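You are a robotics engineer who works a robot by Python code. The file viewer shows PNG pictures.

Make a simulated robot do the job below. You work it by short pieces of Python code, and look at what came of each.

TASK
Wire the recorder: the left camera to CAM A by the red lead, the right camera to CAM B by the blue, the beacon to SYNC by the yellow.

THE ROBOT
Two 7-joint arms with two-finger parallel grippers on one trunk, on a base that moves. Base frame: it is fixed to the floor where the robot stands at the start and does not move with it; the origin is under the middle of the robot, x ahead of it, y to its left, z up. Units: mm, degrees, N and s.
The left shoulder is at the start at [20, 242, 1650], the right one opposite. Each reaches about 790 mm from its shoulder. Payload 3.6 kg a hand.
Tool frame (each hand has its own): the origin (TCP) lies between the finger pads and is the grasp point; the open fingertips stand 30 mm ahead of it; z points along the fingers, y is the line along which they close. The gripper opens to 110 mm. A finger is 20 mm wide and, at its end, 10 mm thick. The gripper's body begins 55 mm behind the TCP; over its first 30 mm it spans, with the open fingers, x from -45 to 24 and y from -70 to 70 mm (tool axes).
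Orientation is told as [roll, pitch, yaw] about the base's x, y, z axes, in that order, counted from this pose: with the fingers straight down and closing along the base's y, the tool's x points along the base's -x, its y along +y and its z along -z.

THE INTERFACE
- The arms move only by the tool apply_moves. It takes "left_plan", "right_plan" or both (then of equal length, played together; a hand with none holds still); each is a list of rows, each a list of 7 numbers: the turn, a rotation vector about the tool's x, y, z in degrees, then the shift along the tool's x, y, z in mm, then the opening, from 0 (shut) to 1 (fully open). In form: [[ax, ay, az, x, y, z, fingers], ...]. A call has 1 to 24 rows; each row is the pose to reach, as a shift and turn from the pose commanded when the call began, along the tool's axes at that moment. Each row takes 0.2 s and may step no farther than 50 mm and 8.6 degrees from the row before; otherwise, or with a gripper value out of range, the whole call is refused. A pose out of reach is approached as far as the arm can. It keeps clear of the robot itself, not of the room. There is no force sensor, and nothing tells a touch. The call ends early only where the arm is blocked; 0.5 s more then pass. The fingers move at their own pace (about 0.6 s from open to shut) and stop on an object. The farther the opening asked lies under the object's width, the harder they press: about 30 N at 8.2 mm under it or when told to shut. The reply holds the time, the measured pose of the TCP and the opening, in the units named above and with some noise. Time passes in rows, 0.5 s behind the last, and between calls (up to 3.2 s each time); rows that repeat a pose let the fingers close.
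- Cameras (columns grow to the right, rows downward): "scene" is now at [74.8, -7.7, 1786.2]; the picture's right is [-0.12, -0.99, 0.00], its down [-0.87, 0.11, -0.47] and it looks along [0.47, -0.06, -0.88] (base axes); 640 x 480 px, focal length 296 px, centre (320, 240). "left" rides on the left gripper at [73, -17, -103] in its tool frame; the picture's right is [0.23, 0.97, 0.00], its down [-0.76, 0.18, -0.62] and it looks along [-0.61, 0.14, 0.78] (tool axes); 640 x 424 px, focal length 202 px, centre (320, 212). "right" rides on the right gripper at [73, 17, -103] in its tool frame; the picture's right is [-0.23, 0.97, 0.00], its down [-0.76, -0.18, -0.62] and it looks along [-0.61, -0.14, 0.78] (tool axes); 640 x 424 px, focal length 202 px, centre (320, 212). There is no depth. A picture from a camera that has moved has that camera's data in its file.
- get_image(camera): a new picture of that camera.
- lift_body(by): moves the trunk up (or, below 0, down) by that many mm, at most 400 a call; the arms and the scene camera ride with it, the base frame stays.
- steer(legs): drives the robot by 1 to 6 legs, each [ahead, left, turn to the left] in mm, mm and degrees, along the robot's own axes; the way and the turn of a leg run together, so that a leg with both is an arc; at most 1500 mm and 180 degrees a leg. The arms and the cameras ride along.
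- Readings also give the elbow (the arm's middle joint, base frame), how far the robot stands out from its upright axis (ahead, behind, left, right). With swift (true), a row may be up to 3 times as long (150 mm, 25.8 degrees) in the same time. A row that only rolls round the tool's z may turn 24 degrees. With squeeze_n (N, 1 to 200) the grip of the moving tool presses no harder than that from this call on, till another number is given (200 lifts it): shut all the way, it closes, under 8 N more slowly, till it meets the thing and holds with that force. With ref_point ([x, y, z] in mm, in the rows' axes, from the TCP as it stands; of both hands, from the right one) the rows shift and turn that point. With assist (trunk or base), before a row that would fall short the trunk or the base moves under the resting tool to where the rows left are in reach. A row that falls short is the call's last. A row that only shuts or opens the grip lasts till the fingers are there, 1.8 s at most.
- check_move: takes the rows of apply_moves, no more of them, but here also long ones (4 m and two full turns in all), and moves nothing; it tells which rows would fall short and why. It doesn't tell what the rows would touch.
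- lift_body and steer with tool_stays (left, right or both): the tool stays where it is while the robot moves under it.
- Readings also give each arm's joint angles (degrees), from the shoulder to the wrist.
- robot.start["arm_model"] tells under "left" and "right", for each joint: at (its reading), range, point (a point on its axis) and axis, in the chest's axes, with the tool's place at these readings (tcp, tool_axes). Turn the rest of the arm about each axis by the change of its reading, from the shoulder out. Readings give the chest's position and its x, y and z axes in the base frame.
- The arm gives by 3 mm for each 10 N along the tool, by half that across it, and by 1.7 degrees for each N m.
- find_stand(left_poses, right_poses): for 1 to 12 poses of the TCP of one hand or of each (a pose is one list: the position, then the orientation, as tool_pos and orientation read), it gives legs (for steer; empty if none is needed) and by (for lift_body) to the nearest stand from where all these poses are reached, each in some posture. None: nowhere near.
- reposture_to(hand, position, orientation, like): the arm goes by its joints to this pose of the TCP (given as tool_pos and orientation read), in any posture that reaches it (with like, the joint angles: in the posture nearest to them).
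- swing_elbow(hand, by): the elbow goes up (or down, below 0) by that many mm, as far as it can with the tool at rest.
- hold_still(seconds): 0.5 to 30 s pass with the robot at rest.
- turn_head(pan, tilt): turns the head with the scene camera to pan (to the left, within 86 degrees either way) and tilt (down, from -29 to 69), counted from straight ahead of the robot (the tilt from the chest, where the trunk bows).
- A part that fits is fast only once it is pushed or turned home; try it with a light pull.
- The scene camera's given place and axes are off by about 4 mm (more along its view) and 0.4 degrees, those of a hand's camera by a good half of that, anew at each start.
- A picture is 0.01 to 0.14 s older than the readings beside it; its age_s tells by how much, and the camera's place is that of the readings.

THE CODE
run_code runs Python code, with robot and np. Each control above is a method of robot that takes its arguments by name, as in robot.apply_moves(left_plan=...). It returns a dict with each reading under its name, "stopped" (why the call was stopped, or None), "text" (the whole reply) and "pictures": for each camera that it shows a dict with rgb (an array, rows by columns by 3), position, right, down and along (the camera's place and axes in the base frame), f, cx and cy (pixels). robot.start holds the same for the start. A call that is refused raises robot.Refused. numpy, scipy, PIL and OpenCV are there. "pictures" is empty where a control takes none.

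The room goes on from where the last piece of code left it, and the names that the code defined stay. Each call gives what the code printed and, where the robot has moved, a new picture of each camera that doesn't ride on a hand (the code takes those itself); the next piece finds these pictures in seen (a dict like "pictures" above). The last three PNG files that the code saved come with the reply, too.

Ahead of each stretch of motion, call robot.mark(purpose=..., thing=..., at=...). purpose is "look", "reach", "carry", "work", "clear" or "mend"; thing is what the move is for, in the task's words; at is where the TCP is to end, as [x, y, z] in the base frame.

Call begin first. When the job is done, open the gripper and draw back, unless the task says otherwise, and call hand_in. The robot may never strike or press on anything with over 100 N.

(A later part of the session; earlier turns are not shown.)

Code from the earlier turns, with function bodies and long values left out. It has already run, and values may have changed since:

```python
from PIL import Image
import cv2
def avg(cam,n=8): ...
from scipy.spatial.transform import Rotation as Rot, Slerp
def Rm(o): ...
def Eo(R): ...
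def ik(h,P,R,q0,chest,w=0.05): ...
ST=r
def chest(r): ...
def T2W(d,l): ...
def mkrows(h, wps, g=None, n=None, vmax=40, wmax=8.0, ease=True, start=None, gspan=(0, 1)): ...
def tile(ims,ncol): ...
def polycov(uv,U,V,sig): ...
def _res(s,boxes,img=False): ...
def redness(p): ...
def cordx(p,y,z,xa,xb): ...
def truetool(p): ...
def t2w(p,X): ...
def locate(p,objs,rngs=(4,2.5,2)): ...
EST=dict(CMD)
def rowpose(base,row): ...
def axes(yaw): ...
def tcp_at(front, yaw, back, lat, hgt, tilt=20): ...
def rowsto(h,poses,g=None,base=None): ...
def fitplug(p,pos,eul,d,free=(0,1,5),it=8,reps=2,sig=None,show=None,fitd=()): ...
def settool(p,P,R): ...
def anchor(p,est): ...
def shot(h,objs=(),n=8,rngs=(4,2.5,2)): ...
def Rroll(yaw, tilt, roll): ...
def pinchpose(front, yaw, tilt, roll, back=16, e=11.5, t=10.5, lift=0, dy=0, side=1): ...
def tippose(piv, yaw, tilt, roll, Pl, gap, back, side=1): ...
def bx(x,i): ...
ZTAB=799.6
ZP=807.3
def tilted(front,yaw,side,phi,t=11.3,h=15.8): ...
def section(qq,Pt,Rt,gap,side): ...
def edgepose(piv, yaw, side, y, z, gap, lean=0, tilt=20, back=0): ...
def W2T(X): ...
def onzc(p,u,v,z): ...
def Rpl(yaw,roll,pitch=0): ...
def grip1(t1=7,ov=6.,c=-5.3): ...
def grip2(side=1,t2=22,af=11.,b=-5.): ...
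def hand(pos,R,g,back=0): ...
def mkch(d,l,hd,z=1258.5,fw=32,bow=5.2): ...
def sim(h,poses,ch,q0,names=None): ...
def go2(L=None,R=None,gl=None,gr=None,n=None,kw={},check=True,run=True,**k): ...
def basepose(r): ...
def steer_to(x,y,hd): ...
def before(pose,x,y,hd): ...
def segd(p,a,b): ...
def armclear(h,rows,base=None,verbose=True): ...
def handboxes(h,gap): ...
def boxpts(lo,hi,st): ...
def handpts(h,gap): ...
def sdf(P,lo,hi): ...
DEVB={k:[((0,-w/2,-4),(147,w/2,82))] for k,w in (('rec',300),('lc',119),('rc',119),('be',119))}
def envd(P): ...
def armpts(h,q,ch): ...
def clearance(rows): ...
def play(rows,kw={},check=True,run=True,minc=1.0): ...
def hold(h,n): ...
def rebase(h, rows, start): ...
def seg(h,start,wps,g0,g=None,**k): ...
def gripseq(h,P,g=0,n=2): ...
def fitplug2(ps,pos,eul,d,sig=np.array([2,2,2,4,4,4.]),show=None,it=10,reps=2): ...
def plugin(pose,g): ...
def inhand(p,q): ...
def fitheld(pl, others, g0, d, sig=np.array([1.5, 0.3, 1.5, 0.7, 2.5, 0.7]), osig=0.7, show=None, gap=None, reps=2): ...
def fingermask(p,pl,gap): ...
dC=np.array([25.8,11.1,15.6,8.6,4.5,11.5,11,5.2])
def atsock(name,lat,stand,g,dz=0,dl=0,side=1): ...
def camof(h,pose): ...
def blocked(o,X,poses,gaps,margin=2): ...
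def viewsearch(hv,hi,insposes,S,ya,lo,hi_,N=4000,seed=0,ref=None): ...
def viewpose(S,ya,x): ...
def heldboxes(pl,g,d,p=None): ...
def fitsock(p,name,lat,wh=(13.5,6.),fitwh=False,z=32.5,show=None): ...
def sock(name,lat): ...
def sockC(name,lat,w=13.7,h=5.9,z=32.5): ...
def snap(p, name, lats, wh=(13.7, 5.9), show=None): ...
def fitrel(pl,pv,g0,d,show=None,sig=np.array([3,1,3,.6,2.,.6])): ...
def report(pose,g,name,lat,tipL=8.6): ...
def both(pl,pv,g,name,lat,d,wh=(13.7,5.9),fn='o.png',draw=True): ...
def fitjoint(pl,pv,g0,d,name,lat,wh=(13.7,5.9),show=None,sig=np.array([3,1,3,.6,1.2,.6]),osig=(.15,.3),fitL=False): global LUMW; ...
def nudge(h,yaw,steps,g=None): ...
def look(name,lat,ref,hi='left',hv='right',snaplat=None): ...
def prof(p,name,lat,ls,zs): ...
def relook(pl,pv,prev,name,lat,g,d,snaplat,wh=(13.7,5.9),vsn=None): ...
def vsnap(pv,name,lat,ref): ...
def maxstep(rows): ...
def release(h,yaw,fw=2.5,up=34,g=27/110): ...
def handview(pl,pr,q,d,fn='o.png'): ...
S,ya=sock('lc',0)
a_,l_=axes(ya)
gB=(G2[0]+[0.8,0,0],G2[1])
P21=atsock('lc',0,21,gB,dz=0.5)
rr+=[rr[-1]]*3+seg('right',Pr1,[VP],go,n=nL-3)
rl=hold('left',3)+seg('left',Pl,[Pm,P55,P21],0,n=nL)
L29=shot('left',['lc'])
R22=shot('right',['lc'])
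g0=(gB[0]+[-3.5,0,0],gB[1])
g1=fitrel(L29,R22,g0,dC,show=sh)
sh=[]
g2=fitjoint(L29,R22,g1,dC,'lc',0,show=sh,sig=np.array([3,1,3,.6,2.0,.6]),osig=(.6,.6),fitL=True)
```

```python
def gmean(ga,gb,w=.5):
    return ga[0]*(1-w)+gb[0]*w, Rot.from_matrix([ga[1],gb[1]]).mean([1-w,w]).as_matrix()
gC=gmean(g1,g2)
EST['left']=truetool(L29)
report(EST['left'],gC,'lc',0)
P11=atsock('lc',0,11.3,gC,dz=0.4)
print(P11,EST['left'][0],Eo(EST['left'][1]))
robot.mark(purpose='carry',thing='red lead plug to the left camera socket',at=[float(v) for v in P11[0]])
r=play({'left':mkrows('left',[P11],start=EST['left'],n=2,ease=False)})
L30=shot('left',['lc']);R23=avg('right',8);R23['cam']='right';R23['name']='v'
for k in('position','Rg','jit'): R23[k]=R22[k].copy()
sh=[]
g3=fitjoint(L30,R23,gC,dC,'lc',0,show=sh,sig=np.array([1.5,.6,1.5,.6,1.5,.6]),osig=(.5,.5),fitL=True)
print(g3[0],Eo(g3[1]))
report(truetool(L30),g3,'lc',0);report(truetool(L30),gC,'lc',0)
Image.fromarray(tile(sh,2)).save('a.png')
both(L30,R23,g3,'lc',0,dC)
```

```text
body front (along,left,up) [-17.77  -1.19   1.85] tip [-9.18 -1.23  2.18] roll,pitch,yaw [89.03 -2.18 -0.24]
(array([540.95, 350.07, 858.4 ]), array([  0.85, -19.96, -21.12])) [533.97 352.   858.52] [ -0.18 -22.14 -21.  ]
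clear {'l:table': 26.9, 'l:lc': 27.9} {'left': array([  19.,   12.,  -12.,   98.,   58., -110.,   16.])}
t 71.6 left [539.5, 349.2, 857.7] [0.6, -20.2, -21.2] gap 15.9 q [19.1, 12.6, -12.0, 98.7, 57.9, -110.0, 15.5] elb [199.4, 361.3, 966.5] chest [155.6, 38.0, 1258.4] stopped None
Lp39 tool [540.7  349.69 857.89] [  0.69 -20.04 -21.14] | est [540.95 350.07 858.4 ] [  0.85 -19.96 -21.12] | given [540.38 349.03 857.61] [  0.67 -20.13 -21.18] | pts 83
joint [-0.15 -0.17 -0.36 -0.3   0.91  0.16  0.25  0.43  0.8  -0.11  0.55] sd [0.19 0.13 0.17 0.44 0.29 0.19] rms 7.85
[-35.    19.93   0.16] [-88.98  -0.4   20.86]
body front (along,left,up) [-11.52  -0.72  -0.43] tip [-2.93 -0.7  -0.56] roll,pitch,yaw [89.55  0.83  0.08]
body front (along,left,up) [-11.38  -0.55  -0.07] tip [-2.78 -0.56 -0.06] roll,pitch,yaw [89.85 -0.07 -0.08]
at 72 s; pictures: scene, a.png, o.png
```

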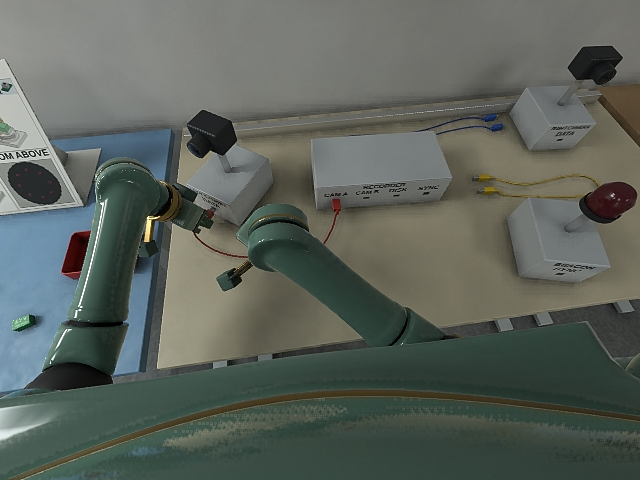

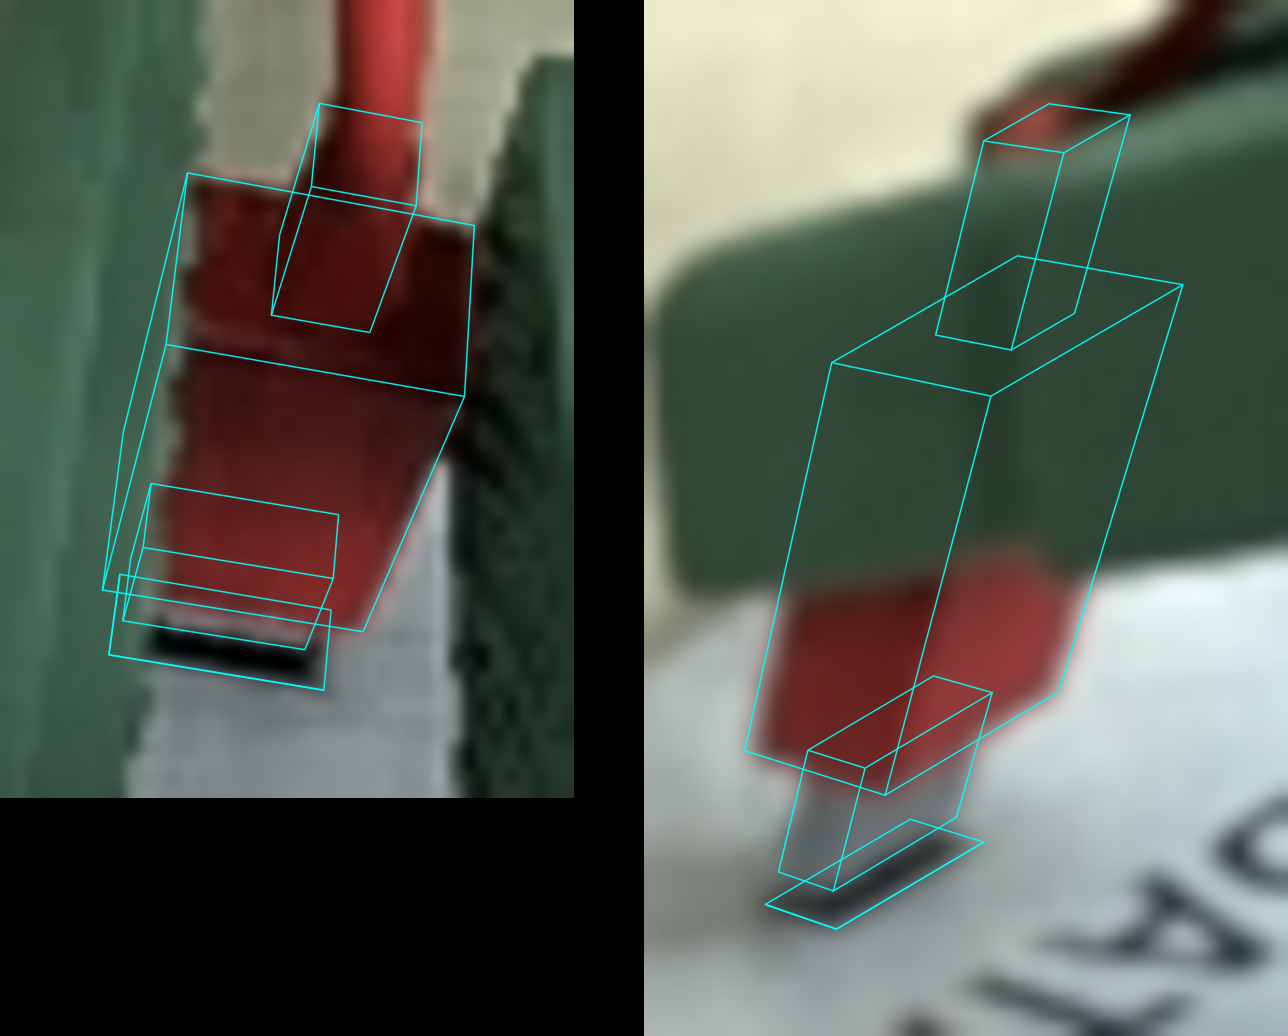

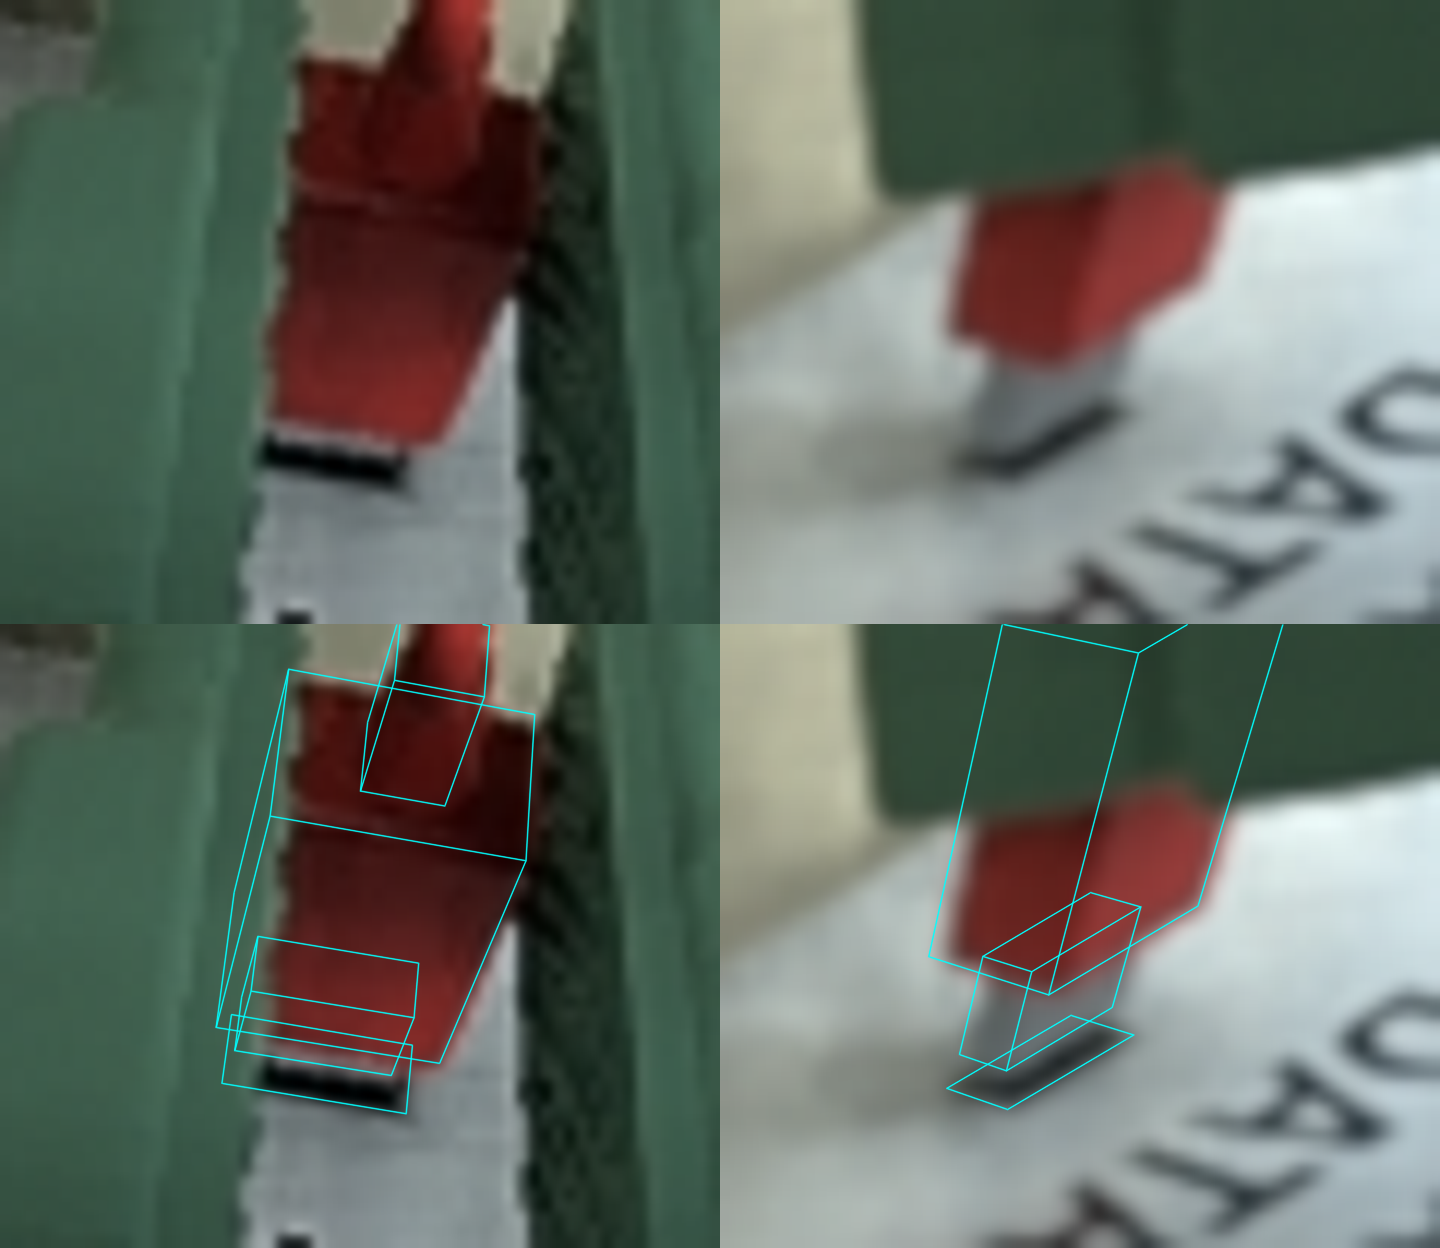

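```python
gD=gmean(gC,g3)
EST['left']=truetool(L30)
Pend=EST['left'][0]+a_*9.5
robot.mark(purpose='work',thing='red lead plug into the left camera socket',at=[float(v) for v in Pend])
r=play({'left':nudge('left',ya,[(1.5,.7,.5),(5,.8,.6),(9.5,.9,.6)])})
def vlook(ref,h='right'):
    p=avg(h,8);p['cam']=h;p['name']='v'
    for k in('position','Rg','jit'): p[k]=ref[k].copy()
    return p
L31=shot('left',['lc']);R24=vlook(R22)
report(truetool(L31),gD,'lc',0)
both(L31,R24,gD,'lc',0,dC)
```

```text
clear {'l:table': 27.0, 'l:lc': 18.5} {'left': array([  21.,   12.,  -13.,   97.,   57., -110.,   15.])}
t 72.7 left [545.4, 347.3, 857.8] [0.5, -19.5, -20.8] gap 15.9 q [20.6, 11.8, -12.5, 97.0, 57.6, -110.7, 16.3] elb [206.0, 362.2, 966.9] chest [154.6, 37.9, 1259.2] stopped None
Lp40 tool [546.4  348.34 857.95] [  0.6  -19.66 -20.94] | est [549.89 347.13 858.49] [  0.69 -20.04 -21.14] | given [547.11 348.39 857.9 ] [  0.58 -19.59 -20.86] | pts 88
body front (along,left,up) [-5.78  0.22 -0.42] tip [ 2.82  0.25 -0.53] roll,pitch,yaw [89.61  0.75  0.18]
at 73 s; pictures: scene, o.png
```

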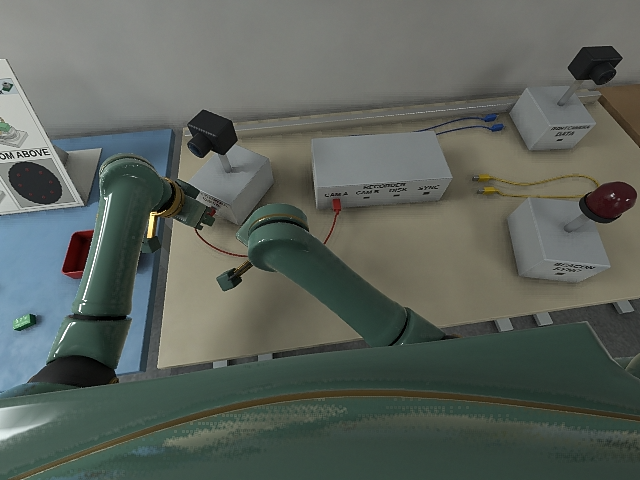

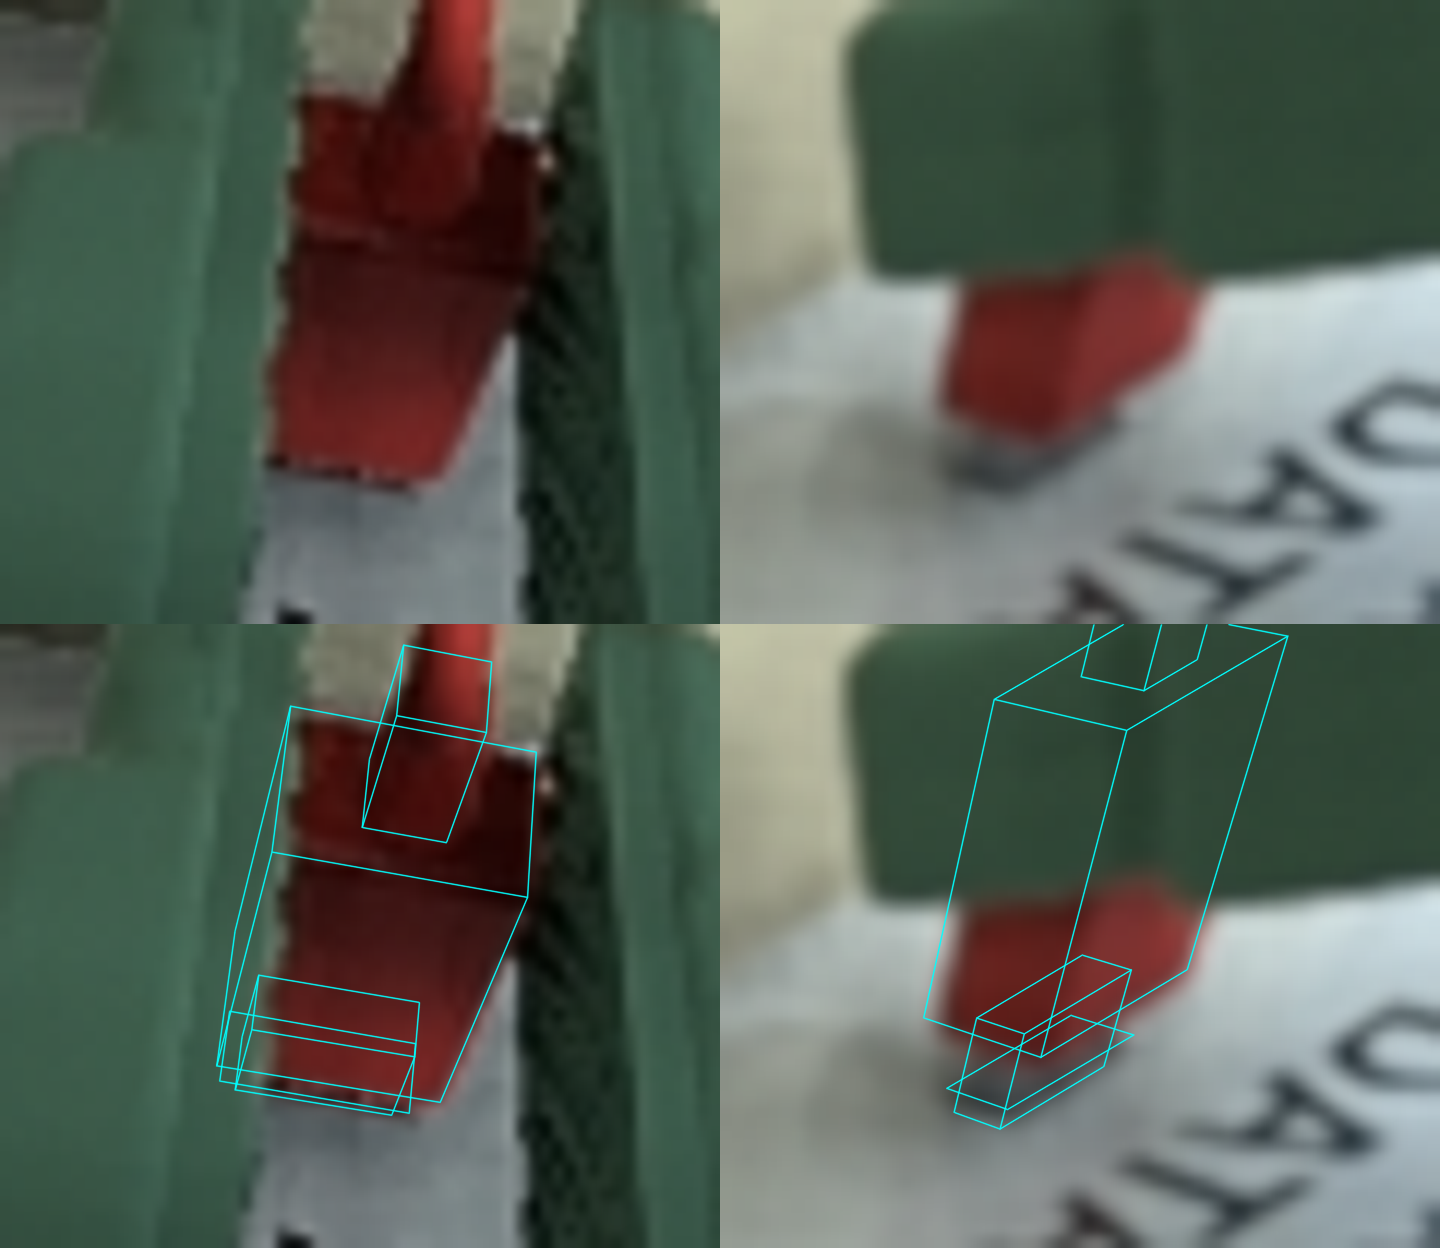

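```python
Pend=EST['left'][0]+a_*9
robot.mark(purpose='work',thing='red lead plug pressed home in the left camera socket',at=[float(v) for v in Pend])
r=play({'left':nudge('left',ya,[(3,.1,0),(6,.2,.1),(9,.3,.1)])})
L32=shot('left',['lc'],rngs=(9,4,2.5,2));R25=vlook(R22)
report(truetool(L32),gD,'lc',0)
both(L32,R25,gD,'lc',0,dC)
```

```text
clear {'l:table': 27.1, 'l:lc': 9.5} {'left': array([  22.,   11.,  -13.,   94.,   56., -109.,   15.])}
t 73.6 left [551.2, 346.0, 858.9] [0.5, -19.3, -20.8] gap 15.9 q [21.6, 11.3, -13.0, 95.6, 57.1, -110.4, 16.3] elb [212.3, 357.0, 969.5] chest [154.7, 37.6, 1258.6] stopped None
Lp41 tool [551.37 346.48 858.1 ] [  0.54 -19.48 -20.87] | est [558.4  344.19 858.59] [  0.69 -20.04 -21.14] | given [550.58 343.69 857.68] [  0.51 -19.42 -20.84] | pts 97
body front (along,left,up) [-0.53  0.27 -0.38] tip [ 8.07  0.3  -0.52] roll,pitch,yaw [89.56  0.93  0.22]
at 74 s; pictures: scene, o.png
```

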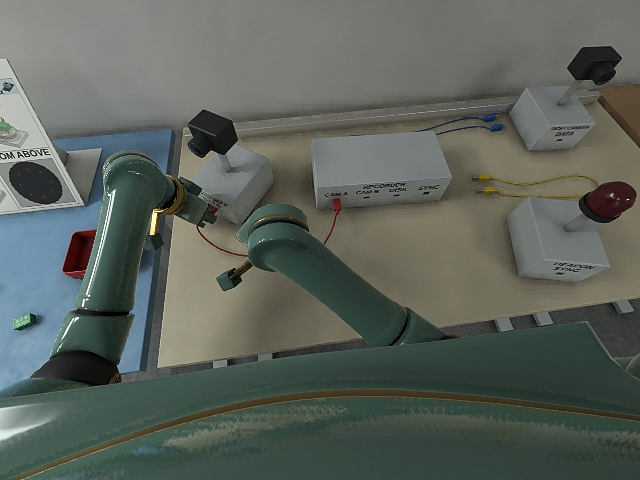

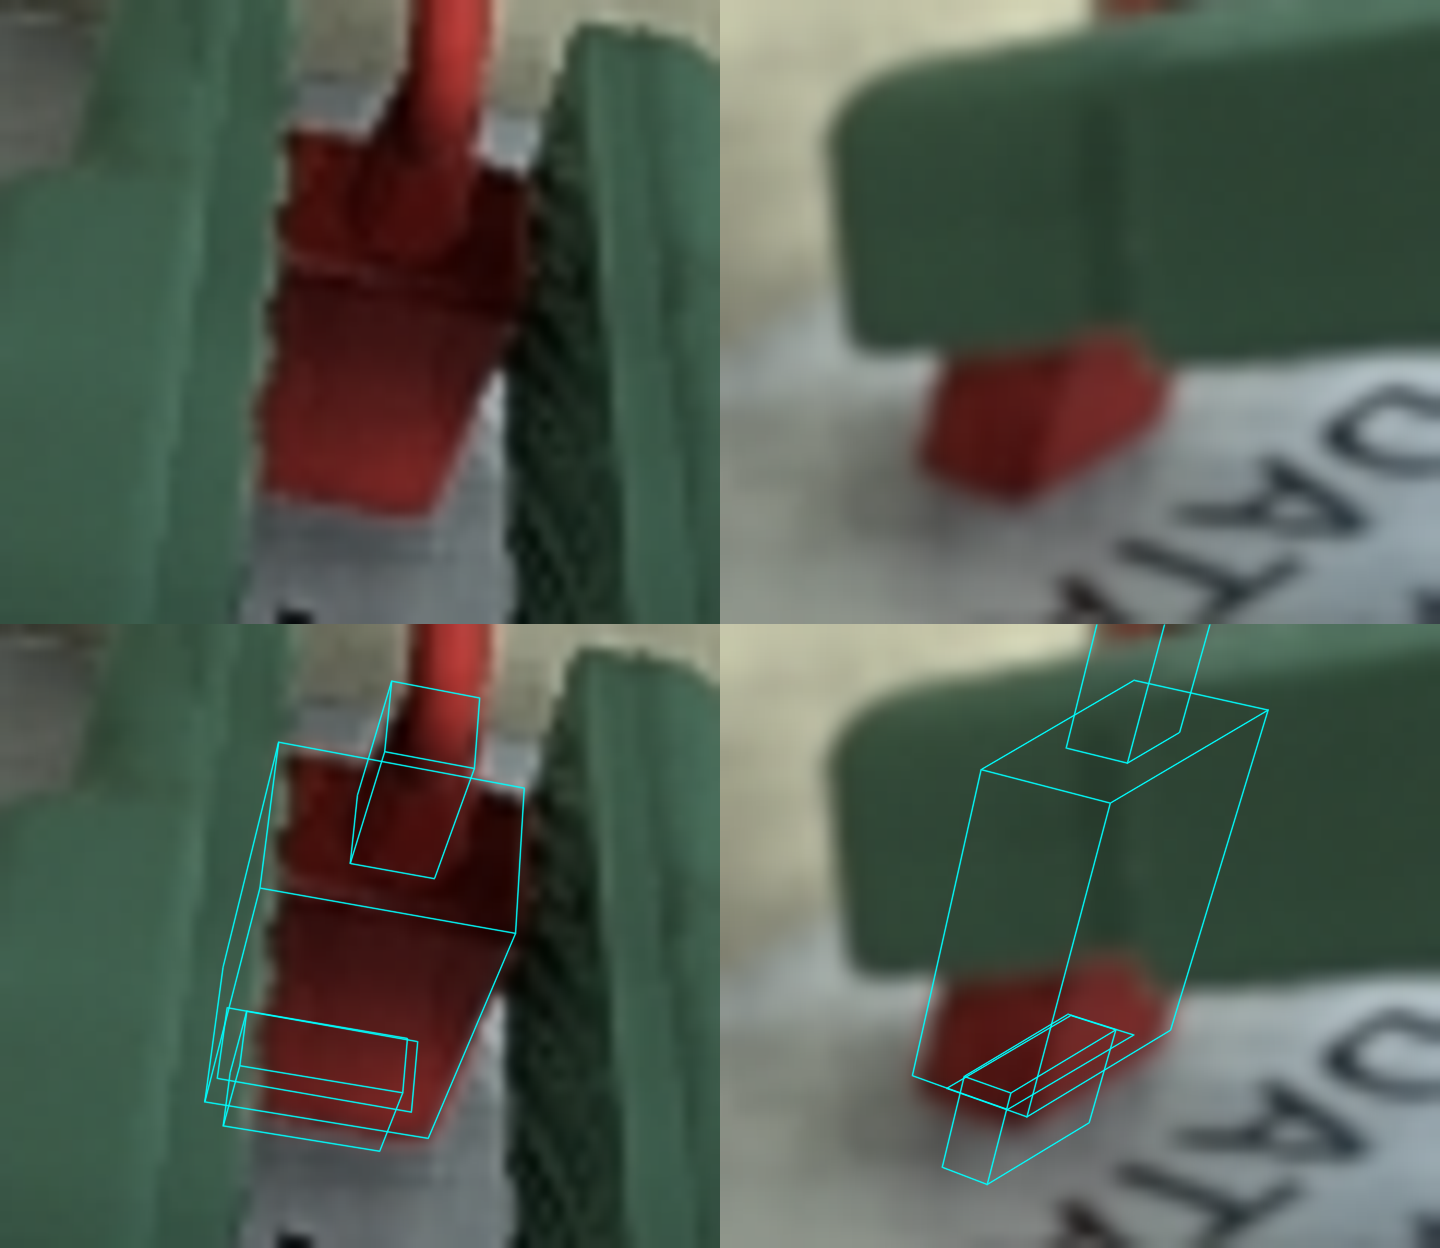

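```python
dev=EST['left'][0]-truetool(L32)[0];print(dev@a_,dev@l_,dev[2])
Pend=EST['left'][0]-a_*10
robot.mark(purpose='work',thing='light pull on the red plug in the left camera',at=[float(v) for v in Pend])
r=play({'left':nudge('left',ya,[(-5,-.2,-.2),(-10,-.4,-.4)])})
L33=shot('left',['lc']);R26=vlook(R22)
report(truetool(L33),gD,'lc',0)
both(L33,R26,gD,'lc',0,dC)
```

```text
7.385720908420071 0.3813030038290616 0.49166904630317276
clear {'l:table': 26.8, 'l:lc': 14.5} {'left': array([  21.,   12.,  -13.,   96.,   57., -109.,   15.])}
t 74.2 left [550.9, 345.9, 858.4] [0.6, -20.1, -20.6] gap 15.9 q [20.6, 11.8, -12.7, 97.0, 56.9, -109.5, 16.1] elb [207.0, 360.2, 971.4] chest [157.7, 37.5, 1259.1] stopped None
Lp42 tool [550.84 346.57 857.87] [  0.64 -20.16 -20.81] | est [548.92 347.4  858.19] [  0.69 -20.04 -21.14] | given [551.95 346.28 857.95] [  0.65 -20.21 -20.61] | pts 97
body front (along,left,up) [-0.82  0.26 -0.2 ] tip [ 7.78  0.31 -0.24] roll,pitch,yaw [89.65  0.26  0.32]
at 74 s; pictures: scene, o.png
```

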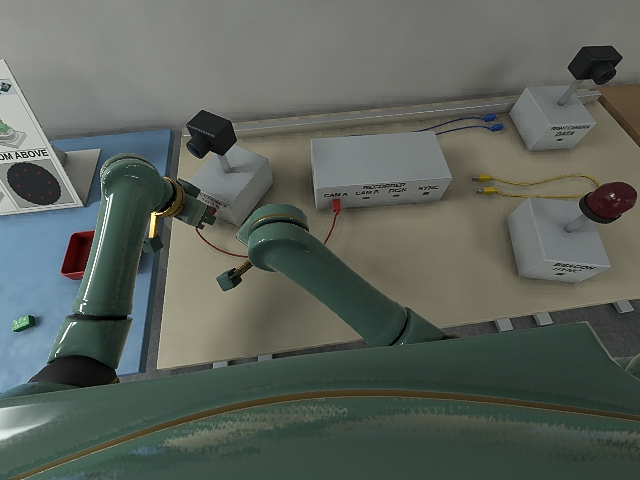

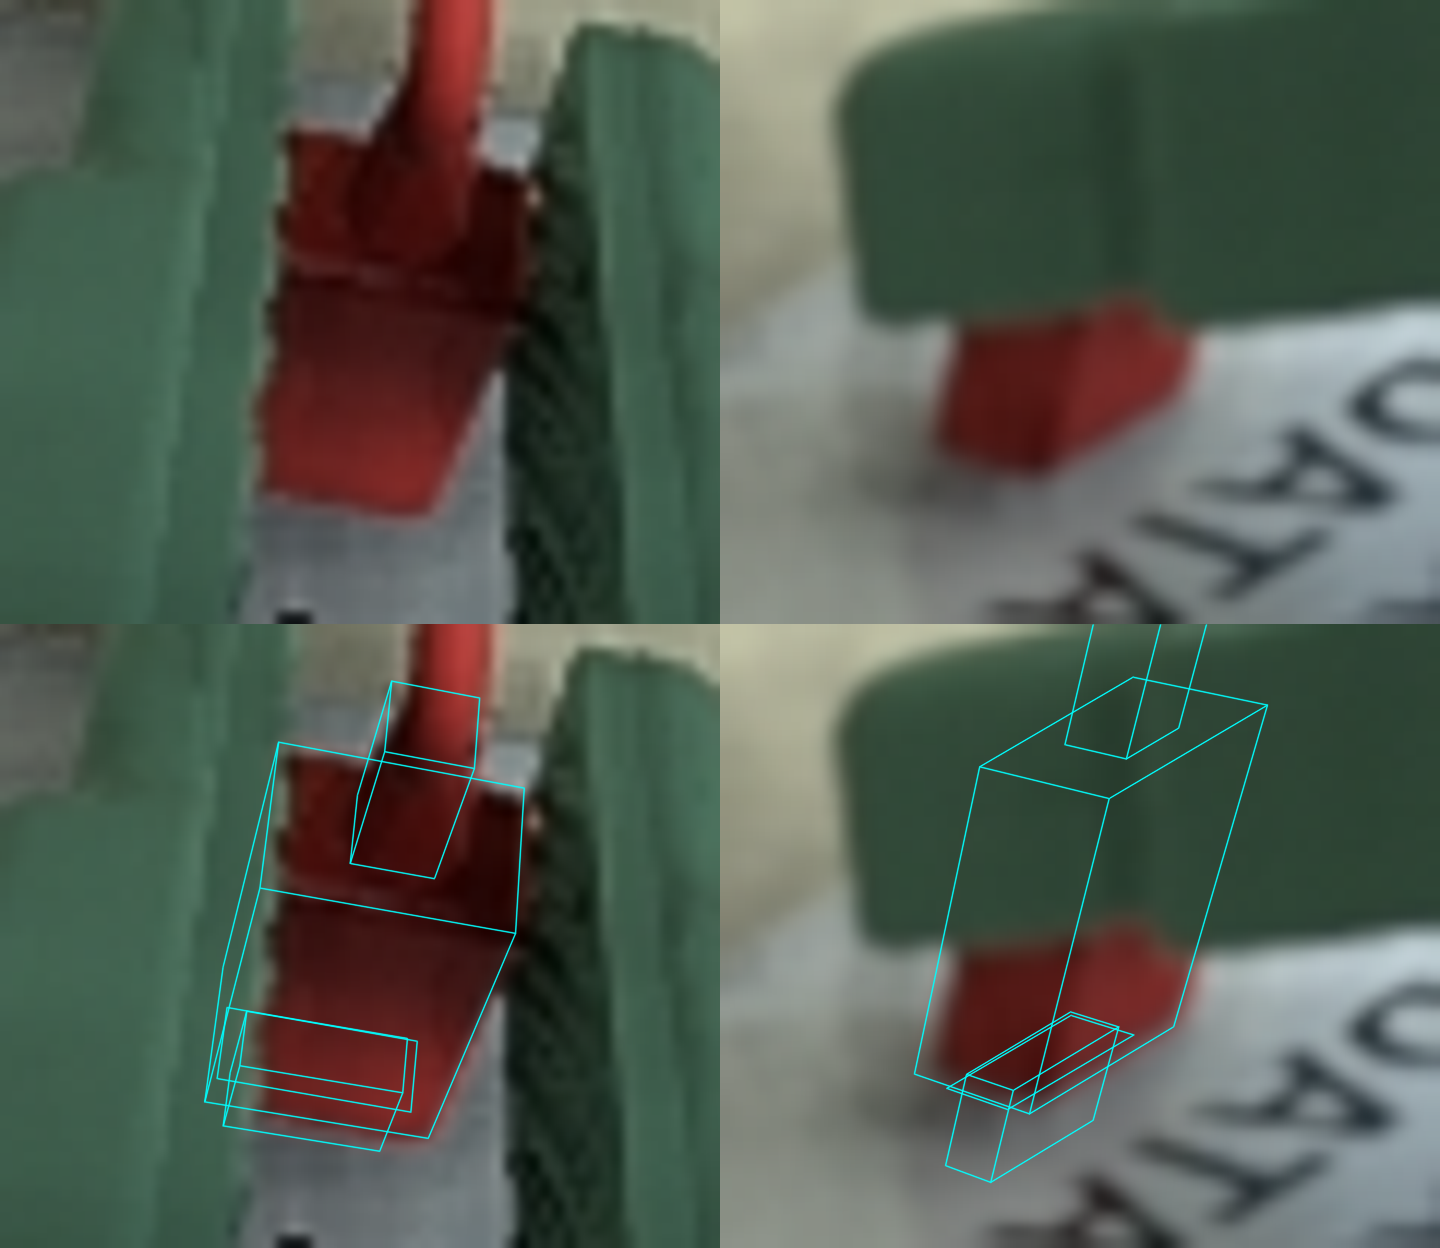

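```python
import time
t0=time.time()
for d in (680,720,760,800,850,900,950,1000,1050):
    P=np.r_[T2W(d,241),835.]
    o=robot.find_stand(left_poses=[[float(v) for v in np.r_[P,0,0,-30]]])
    q,e,el=ik('left',P,Rm([0,0,-30]),np.array(ST['left_joint angles']),chest(ST))
    print(d,{k:v for k,v in o.items() if k in('legs','by')} if o else o,'ik err %.0f'%e,np.round(q))
print(o, time.time()-t0)
print(W2T([124.3,29.3]))
print(DEVB)
```

```text
680 {'legs': [[75.0, 0.0, 0.0]], 'by': 0.0} ik err 0 [  43.    9.  -17.   59.   56. -116.    4.]
720 {'legs': [], 'by': -200.0} ik err 0 [  55.    6.  -20.   37.   51. -102.   -5.]
760 {'legs': [], 'by': -300.0} ik err 19 [ 68.   2. -23.  12.  47. -85. -17.]
800 {'legs': [[75.0, -75.0, 0.0], [0.0, 0.0, -15.0]], 'by': -100.0} ik err 51 [ 69.   2. -24.  11.  47. -82. -18.]
850 {'legs': [[75.0, 0.0, 0.0], [0.0, 0.0, -30.0]], 'by': -100.0} ik err 92 [ 70.   2. -26.  11.  47. -79. -19.]
900 {'legs': [[75.0, 75.0, 0.0], [0.0, 0.0, -60.0]], 'by': -100.0} ik err 133 [ 71.   2. -27.  11.  47. -75. -20.]
950 {'legs': [[75.0, 75.0, 0.0], [0.0, 0.0, -60.0]], 'by': -100.0} ik err 175 [ 72.   2. -23.  11.  42. -72. -22.]
1000 {'legs': None, 'by': None} ik err 217 [ 72.   2. -20.  11.  38. -69. -23.]
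1050 {'legs': None, 'by': None} ik err 260 [ 73.   2. -18.  11.  35. -66. -24.]
{'stopped': None, 'text': 'legs: None\nby: None', 'legs': None, 'by': None, 'pictures': {}} 7.600403785705566
[127.69  -1.78]
{'rec': [((0, -150.0, -4), (147, 150.0, 82))], 'lc': [((0, -59.5, -4), (147, 59.5, 82)), ((64, -9, 82), (84, 9, 160)), ((50, -38, 150), (100, 38, 210)), ((20, -19, 160), (50, 19, 200))], 'rc': [((0, -59.5, -4), (147, 59.5, 82)), ((64, -9, 82), (84, 9, 160)), ((50, -38, 150), (100, 38, 210)), ((20, -19, 160), (50, 19, 200))], 'be': [((0, -59.5, -4), (147, 59.5, 82)), ((64, -9, 82), (84, 9, 160)), ((41, -33, 150), (107, 33, 238))]}
at 74 s; pictures: scene
```

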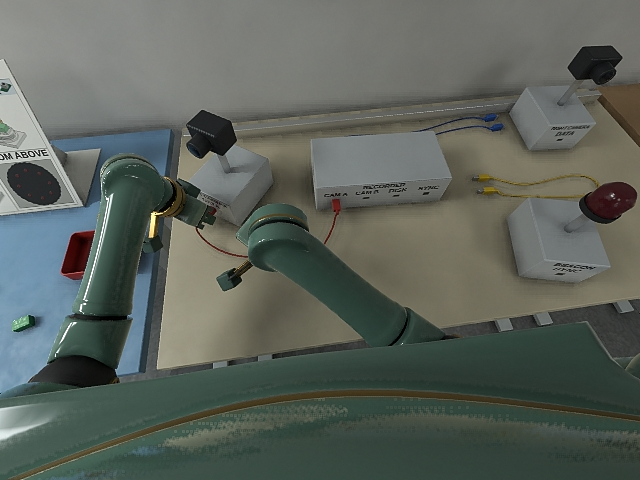

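```python
Sx=shot('scene',['rec','rc','be','lc'],n=12)
im=np.clip(Sx['rgbf'],0,255).astype(np.uint8)
Image.fromarray(cv2.resize(im[30:300,380:640],None,fx=5,fy=5,interpolation=cv2.INTER_CUBIC)).save('a.png')
```

```text
at 74 s; pictures: a.png
```

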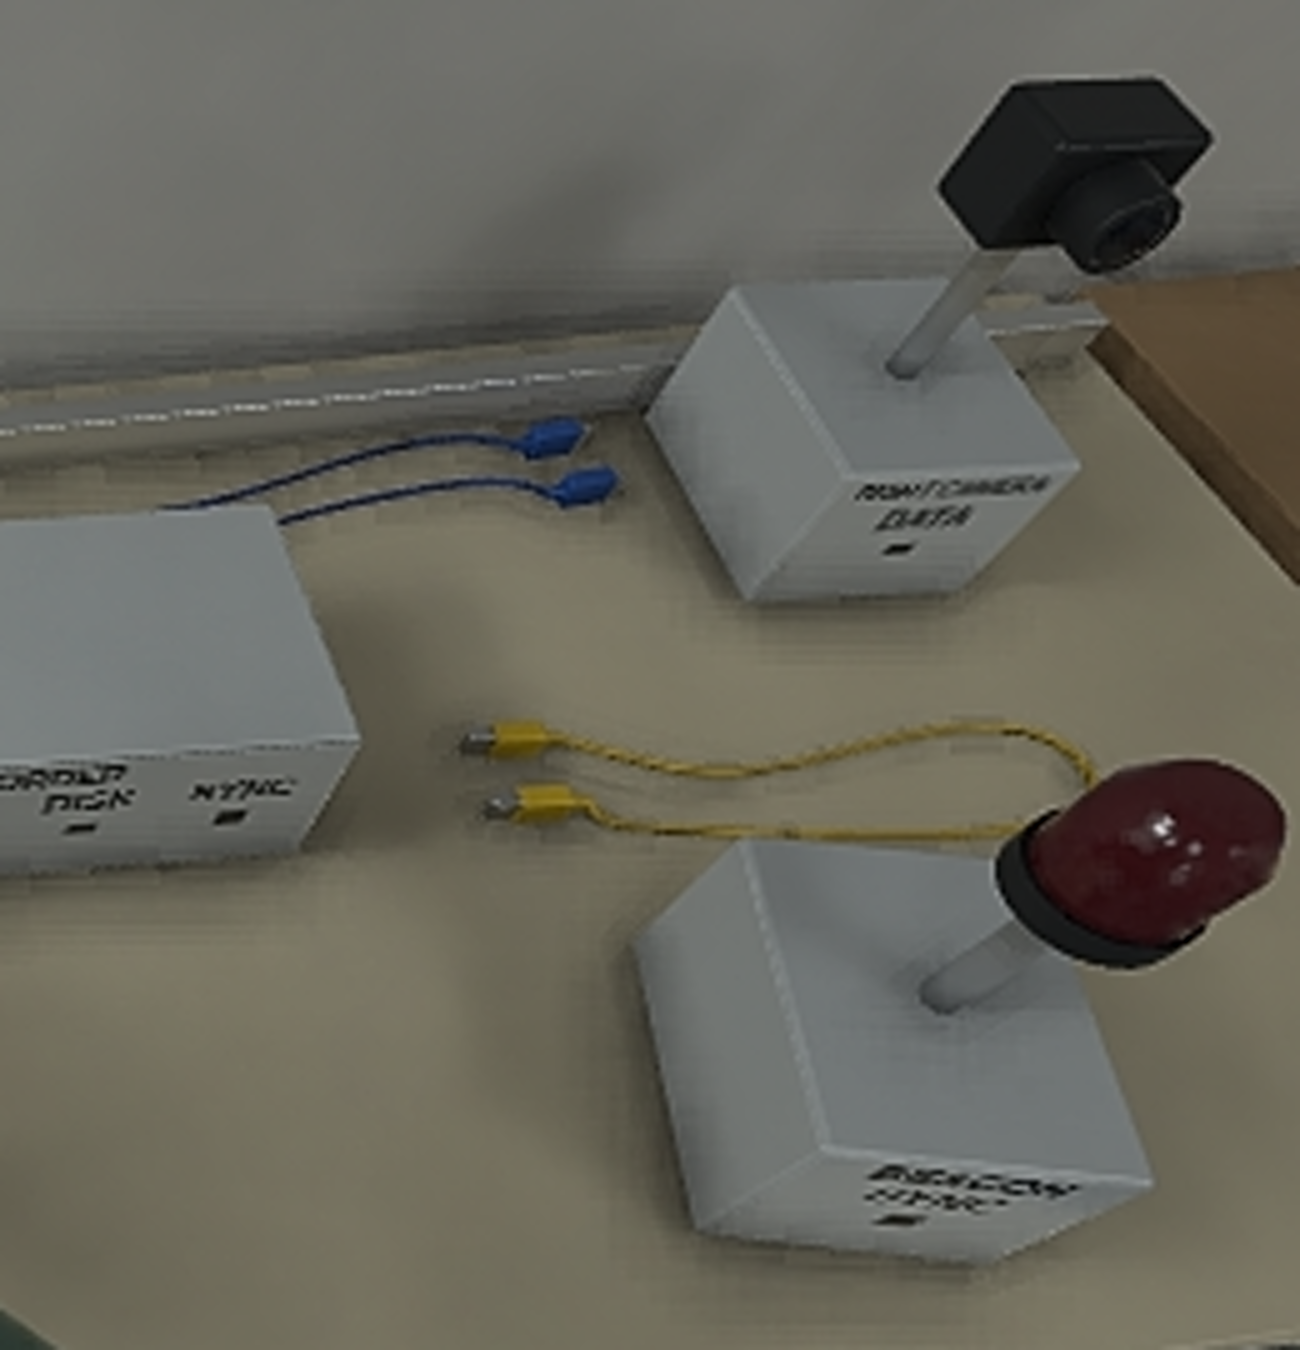

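```python
def px(u,v): return 380+u/5,30+v/5
pts={'bn_f':(612,481),'bn_r':(560,490),'bf_f':(580,433),'bf_r':(528,441),'yf_f':(495,738),'yf_r':(548,736),'yf_t':(462,741),'yn_f':(515,803),'yn_r':(570,802),'yn_t':(487,808)}
W={}
for k,(u,v) in pts.items():
    W[k]=onzc(Sx,*px(u,v),ZP);print(k,W[k],W2T(W[k]))
for k,(u,v) in {'railfoot':(500,418),'railfoot2':(100,465),'back':(500,348),'back2':(100,392)}.items():
    X=onzc(Sx,*px(u,v),ZTAB);print(k,W2T(X))
for z in (810,815,820,825,830):
    print(z,W2T(onzc(Sx,*px(500,381),z)),W2T(onzc(Sx,*px(500,358),z)))
sh=[]
qbn,_=fitplug(Sx,W['bn_f'],[0,0,-72],dC,show=sh)
qbf,_=fitplug(Sx,W['bf_f'],[0,0,-72],dC,show=sh)
Image.fromarray(tile(sh,2)).save('a.png')
G1=grip1(ov=6,t1=8)
def L(p): return [float(v) for v in np.r_[p[0],p[1]]]
pn=hand(qbn[:3],Rpl(qbn[5],0),G1);pf=hand(qbf[:3],Rpl(qbf[5],0),G1)
GL=grip2(af=13,b=-4.5);GRr=grip2(side=-1,af=13,b=-4.5)
print(pn,pf)
for nm,kw in {'Ln':dict(left_poses=[L(pn)]),'Lf':dict(left_poses=[L(pf)]),'Rn':dict(right_poses=[L(pn)]),'Rf':dict(right_poses=[L(pf)]),
  'Ln+Rins':dict(left_poses=[L(pn)],right_poses=[L(atsock('rc',0,-5,GRr,side=-1))]),
  'Rn+Lins':dict(right_poses=[L(pn)],left_poses=[L(atsock('rc',0,-5,GL))]),
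  'Rins':dict(right_poses=[L(atsock('rc',0,-5,GRr,side=-1))]),'Lins':dict(left_poses=[L(atsock('rc',0,-5,GL))])}.items():
    o=robot.find_stand(**kw);print(nm,o['legs'],o['by'])
```

```text
bn_f [ 977.91 -376.28  807.3 ] [ 857.14 -602.62]
bn_r [ 966.7  -346.03  807.3 ] [ 853.62 -570.56]
bf_f [1016.35 -364.45  807.3 ] [ 897.3  -600.49]
bf_r [1005.58 -333.69  807.3 ] [ 894.33 -568.04]
yf_f [ 779.2  -286.97  807.3 ] [ 686.09 -467.71]
yf_r [ 783.94 -313.75  807.3 ] [ 684.18 -494.83]
yf_t [ 775.09 -270.19  807.3 ] [ 686.18 -450.43]
yn_f [ 738.52 -291.53  807.3 ] [ 645.53 -462.24]
yn_r [ 742.6 -318.5  807.3] [ 642.93 -489.4 ]
yn_t [ 733.64 -277.46  807.3 ] [ 644.2  -447.41]
railfoot [ 923.82 -566.58]
railfoot2 [ 912.32 -322.57]
back [ 984.28 -590.09]
back2 [ 973.59 -338.04]
810 [ 942.77 -568.77] [ 962.53 -576.45]
815 [ 936.75 -563.94] [ 956.35 -571.55]
820 [ 930.74 -559.11] [ 950.17 -566.66]
825 [ 924.73 -554.28] [ 943.99 -561.76]
830 [ 918.72 -549.45] [ 937.8  -556.87]
plug [ 974.93 -372.71  807.3     0.      0.    -70.39] sd [0.66 0.67 1.93] rms 2.50 
plug [1013.79 -359.26  807.3     0.      0.    -68.58] sd [0.85 0.78 2.44] rms 2.47 
(array([ 974.68, -371.99,  833.03]), array([  0.  ,  -8.  , -70.39])) (array([1013.51, -358.55,  833.03]), array([  0.  ,  -8.  , -68.58]))
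Ln [[75.0, -375.0, 0.0], [0.0, 0.0, -60.0]] -100.0
Lf [[75.0, -450.0, 0.0], [0.0, 0.0, -60.0]] -100.0
Rn [[75.0, -300.0, 0.0], [0.0, 0.0, 30.0]] -100.0
Rf [[75.0, -375.0, 0.0], [0.0, 0.0, 60.0]] -100.0
Ln+Rins [[75.0, -600.0, 0.0], [0.0, 0.0, -15.0]] -100.0
Rn+Lins None None
Rins [[75.0, -225.0, 0.0]] -100.0
Lins [[75.0, -675.0, 0.0]] -100.0
at 74 s; pictures: scene, a.png
```

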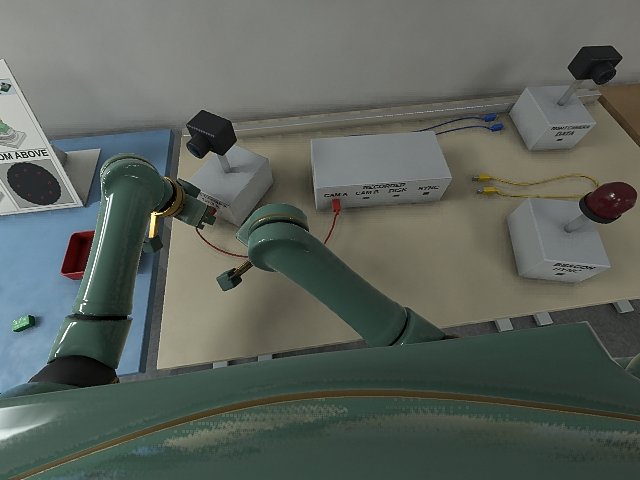

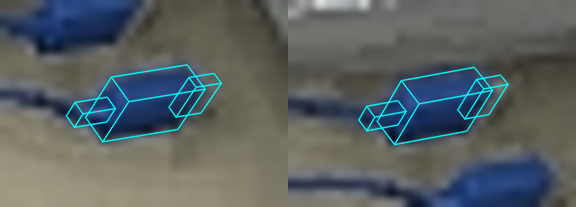

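```python
Rins=atsock('rc',0,-8,GRr,side=-1)
print(Rins,W2T(Rins[0]))
o=robot.find_stand(left_poses=[L(pn),L(pf)],right_poses=[L(Rins)]);print(o['legs'],o['by'])
RB=atsock('rec',35,-8,GRr,side=-1)
o=robot.find_stand(right_poses=[L(RB)]);print(o['legs'],o['by'])
# probe the reach at lower trunk heights through check_move's hints
for d in (735,745,755,765,775,785,795,805,815,825,835,850):
    P=np.r_[T2W(d,241),835.]
    row=[float(v) for v in np.r_[Rot.from_matrix(EST['left'][1].T@Rm([0,0,-30])).as_rotvec(degrees=True),EST['left'][1].T@(P-EST['left'][0]),0]]
    t=robot.check_move(left_plan=[row])['text'];print(d,t)
```

```text
(array([ 881.64, -498.21,  857.65]), array([ -0.  , -22.  ,  10.98])) [ 734.13 -697.5 ]
[[75.0, -525.0, 0.0], [0.0, 0.0, -30.0]] -100.0
[] 0.0
735 every row is in reach
745 left hand would fall short: row 1 (row 1: the arm is stretched; short by 7.0 mm and 1.0 degrees; the last pose is in reach with the trunk moved by -100.0 mm; with assist the robot looks for a place from which the rows are in reach)
755 left hand would fall short: row 1 (row 1: the arm is stretched; short by 16.0 mm and 2.0 degrees; the last pose is in reach with the trunk moved by -150.0 mm; with assist the robot looks for a place from which the rows are in reach)
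765 left hand would fall short: row 1 (row 1: the arm is stretched; short by 21.0 mm and 3.0 degrees; the last pose is in reach with the trunk moved by -150.0 mm; with assist the robot looks for a place from which the rows are in reach)
775 left hand would fall short: row 1 (row 1: the arm is stretched; short by 28.0 mm and 4.0 degrees; the last pose is in reach with the trunk moved by -150.0 mm; with assist the robot looks for a place from which the rows are in reach)
785 left hand would fall short: row 1 (row 1: the arm is stretched; short by 36.0 mm and 5.0 degrees; the last pose is in reach with the trunk moved by -200.0 mm; with assist the robot looks for a place from which the rows are in reach)
795 left hand would fall short: row 1 (row 1: the arm is stretched; short by 44.0 mm and 5.0 degrees; the last pose is in reach with the trunk moved by -200.0 mm; with assist the robot looks for a place from which the rows are in reach)
805 left hand would fall short: row 1 (row 1: the arm is stretched; short by 55.0 mm and 6.0 degrees; the last pose is in reach with the trunk moved by -200.0 mm; with assist the robot looks for a place from which the rows are in reach)
815 left hand would fall short: row 1 (row 1: the arm is stretched; short by 61.0 mm and 6.0 degrees; the last pose is in reach with the trunk moved by -250.0 mm; with assist the robot looks for a place from which the rows are in reach)
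825 left hand would fall short: row 1 (row 1: the arm is stretched; short by 69.0 mm and 7.0 degrees; the last pose is in reach with the trunk moved by -250.0 mm; with assist the robot looks for a place from which the rows are in reach)
835 left hand would fall short: row 1 (row 1: the arm is stretched; short by 77.0 mm and 7.0 degrees; the last pose is in reach with the trunk moved by -300.0 mm; with assist the robot looks for a place from which the rows are in reach)
850 left hand would fall short: row 1 (row 1: the arm is stretched; short by 90.0 mm and 8.0 degrees; the last pose is in reach with the trunk moved by -300.0 mm; with assist the robot looks for a place from which the rows are in reach)
at 74 s; pictures: scene
```

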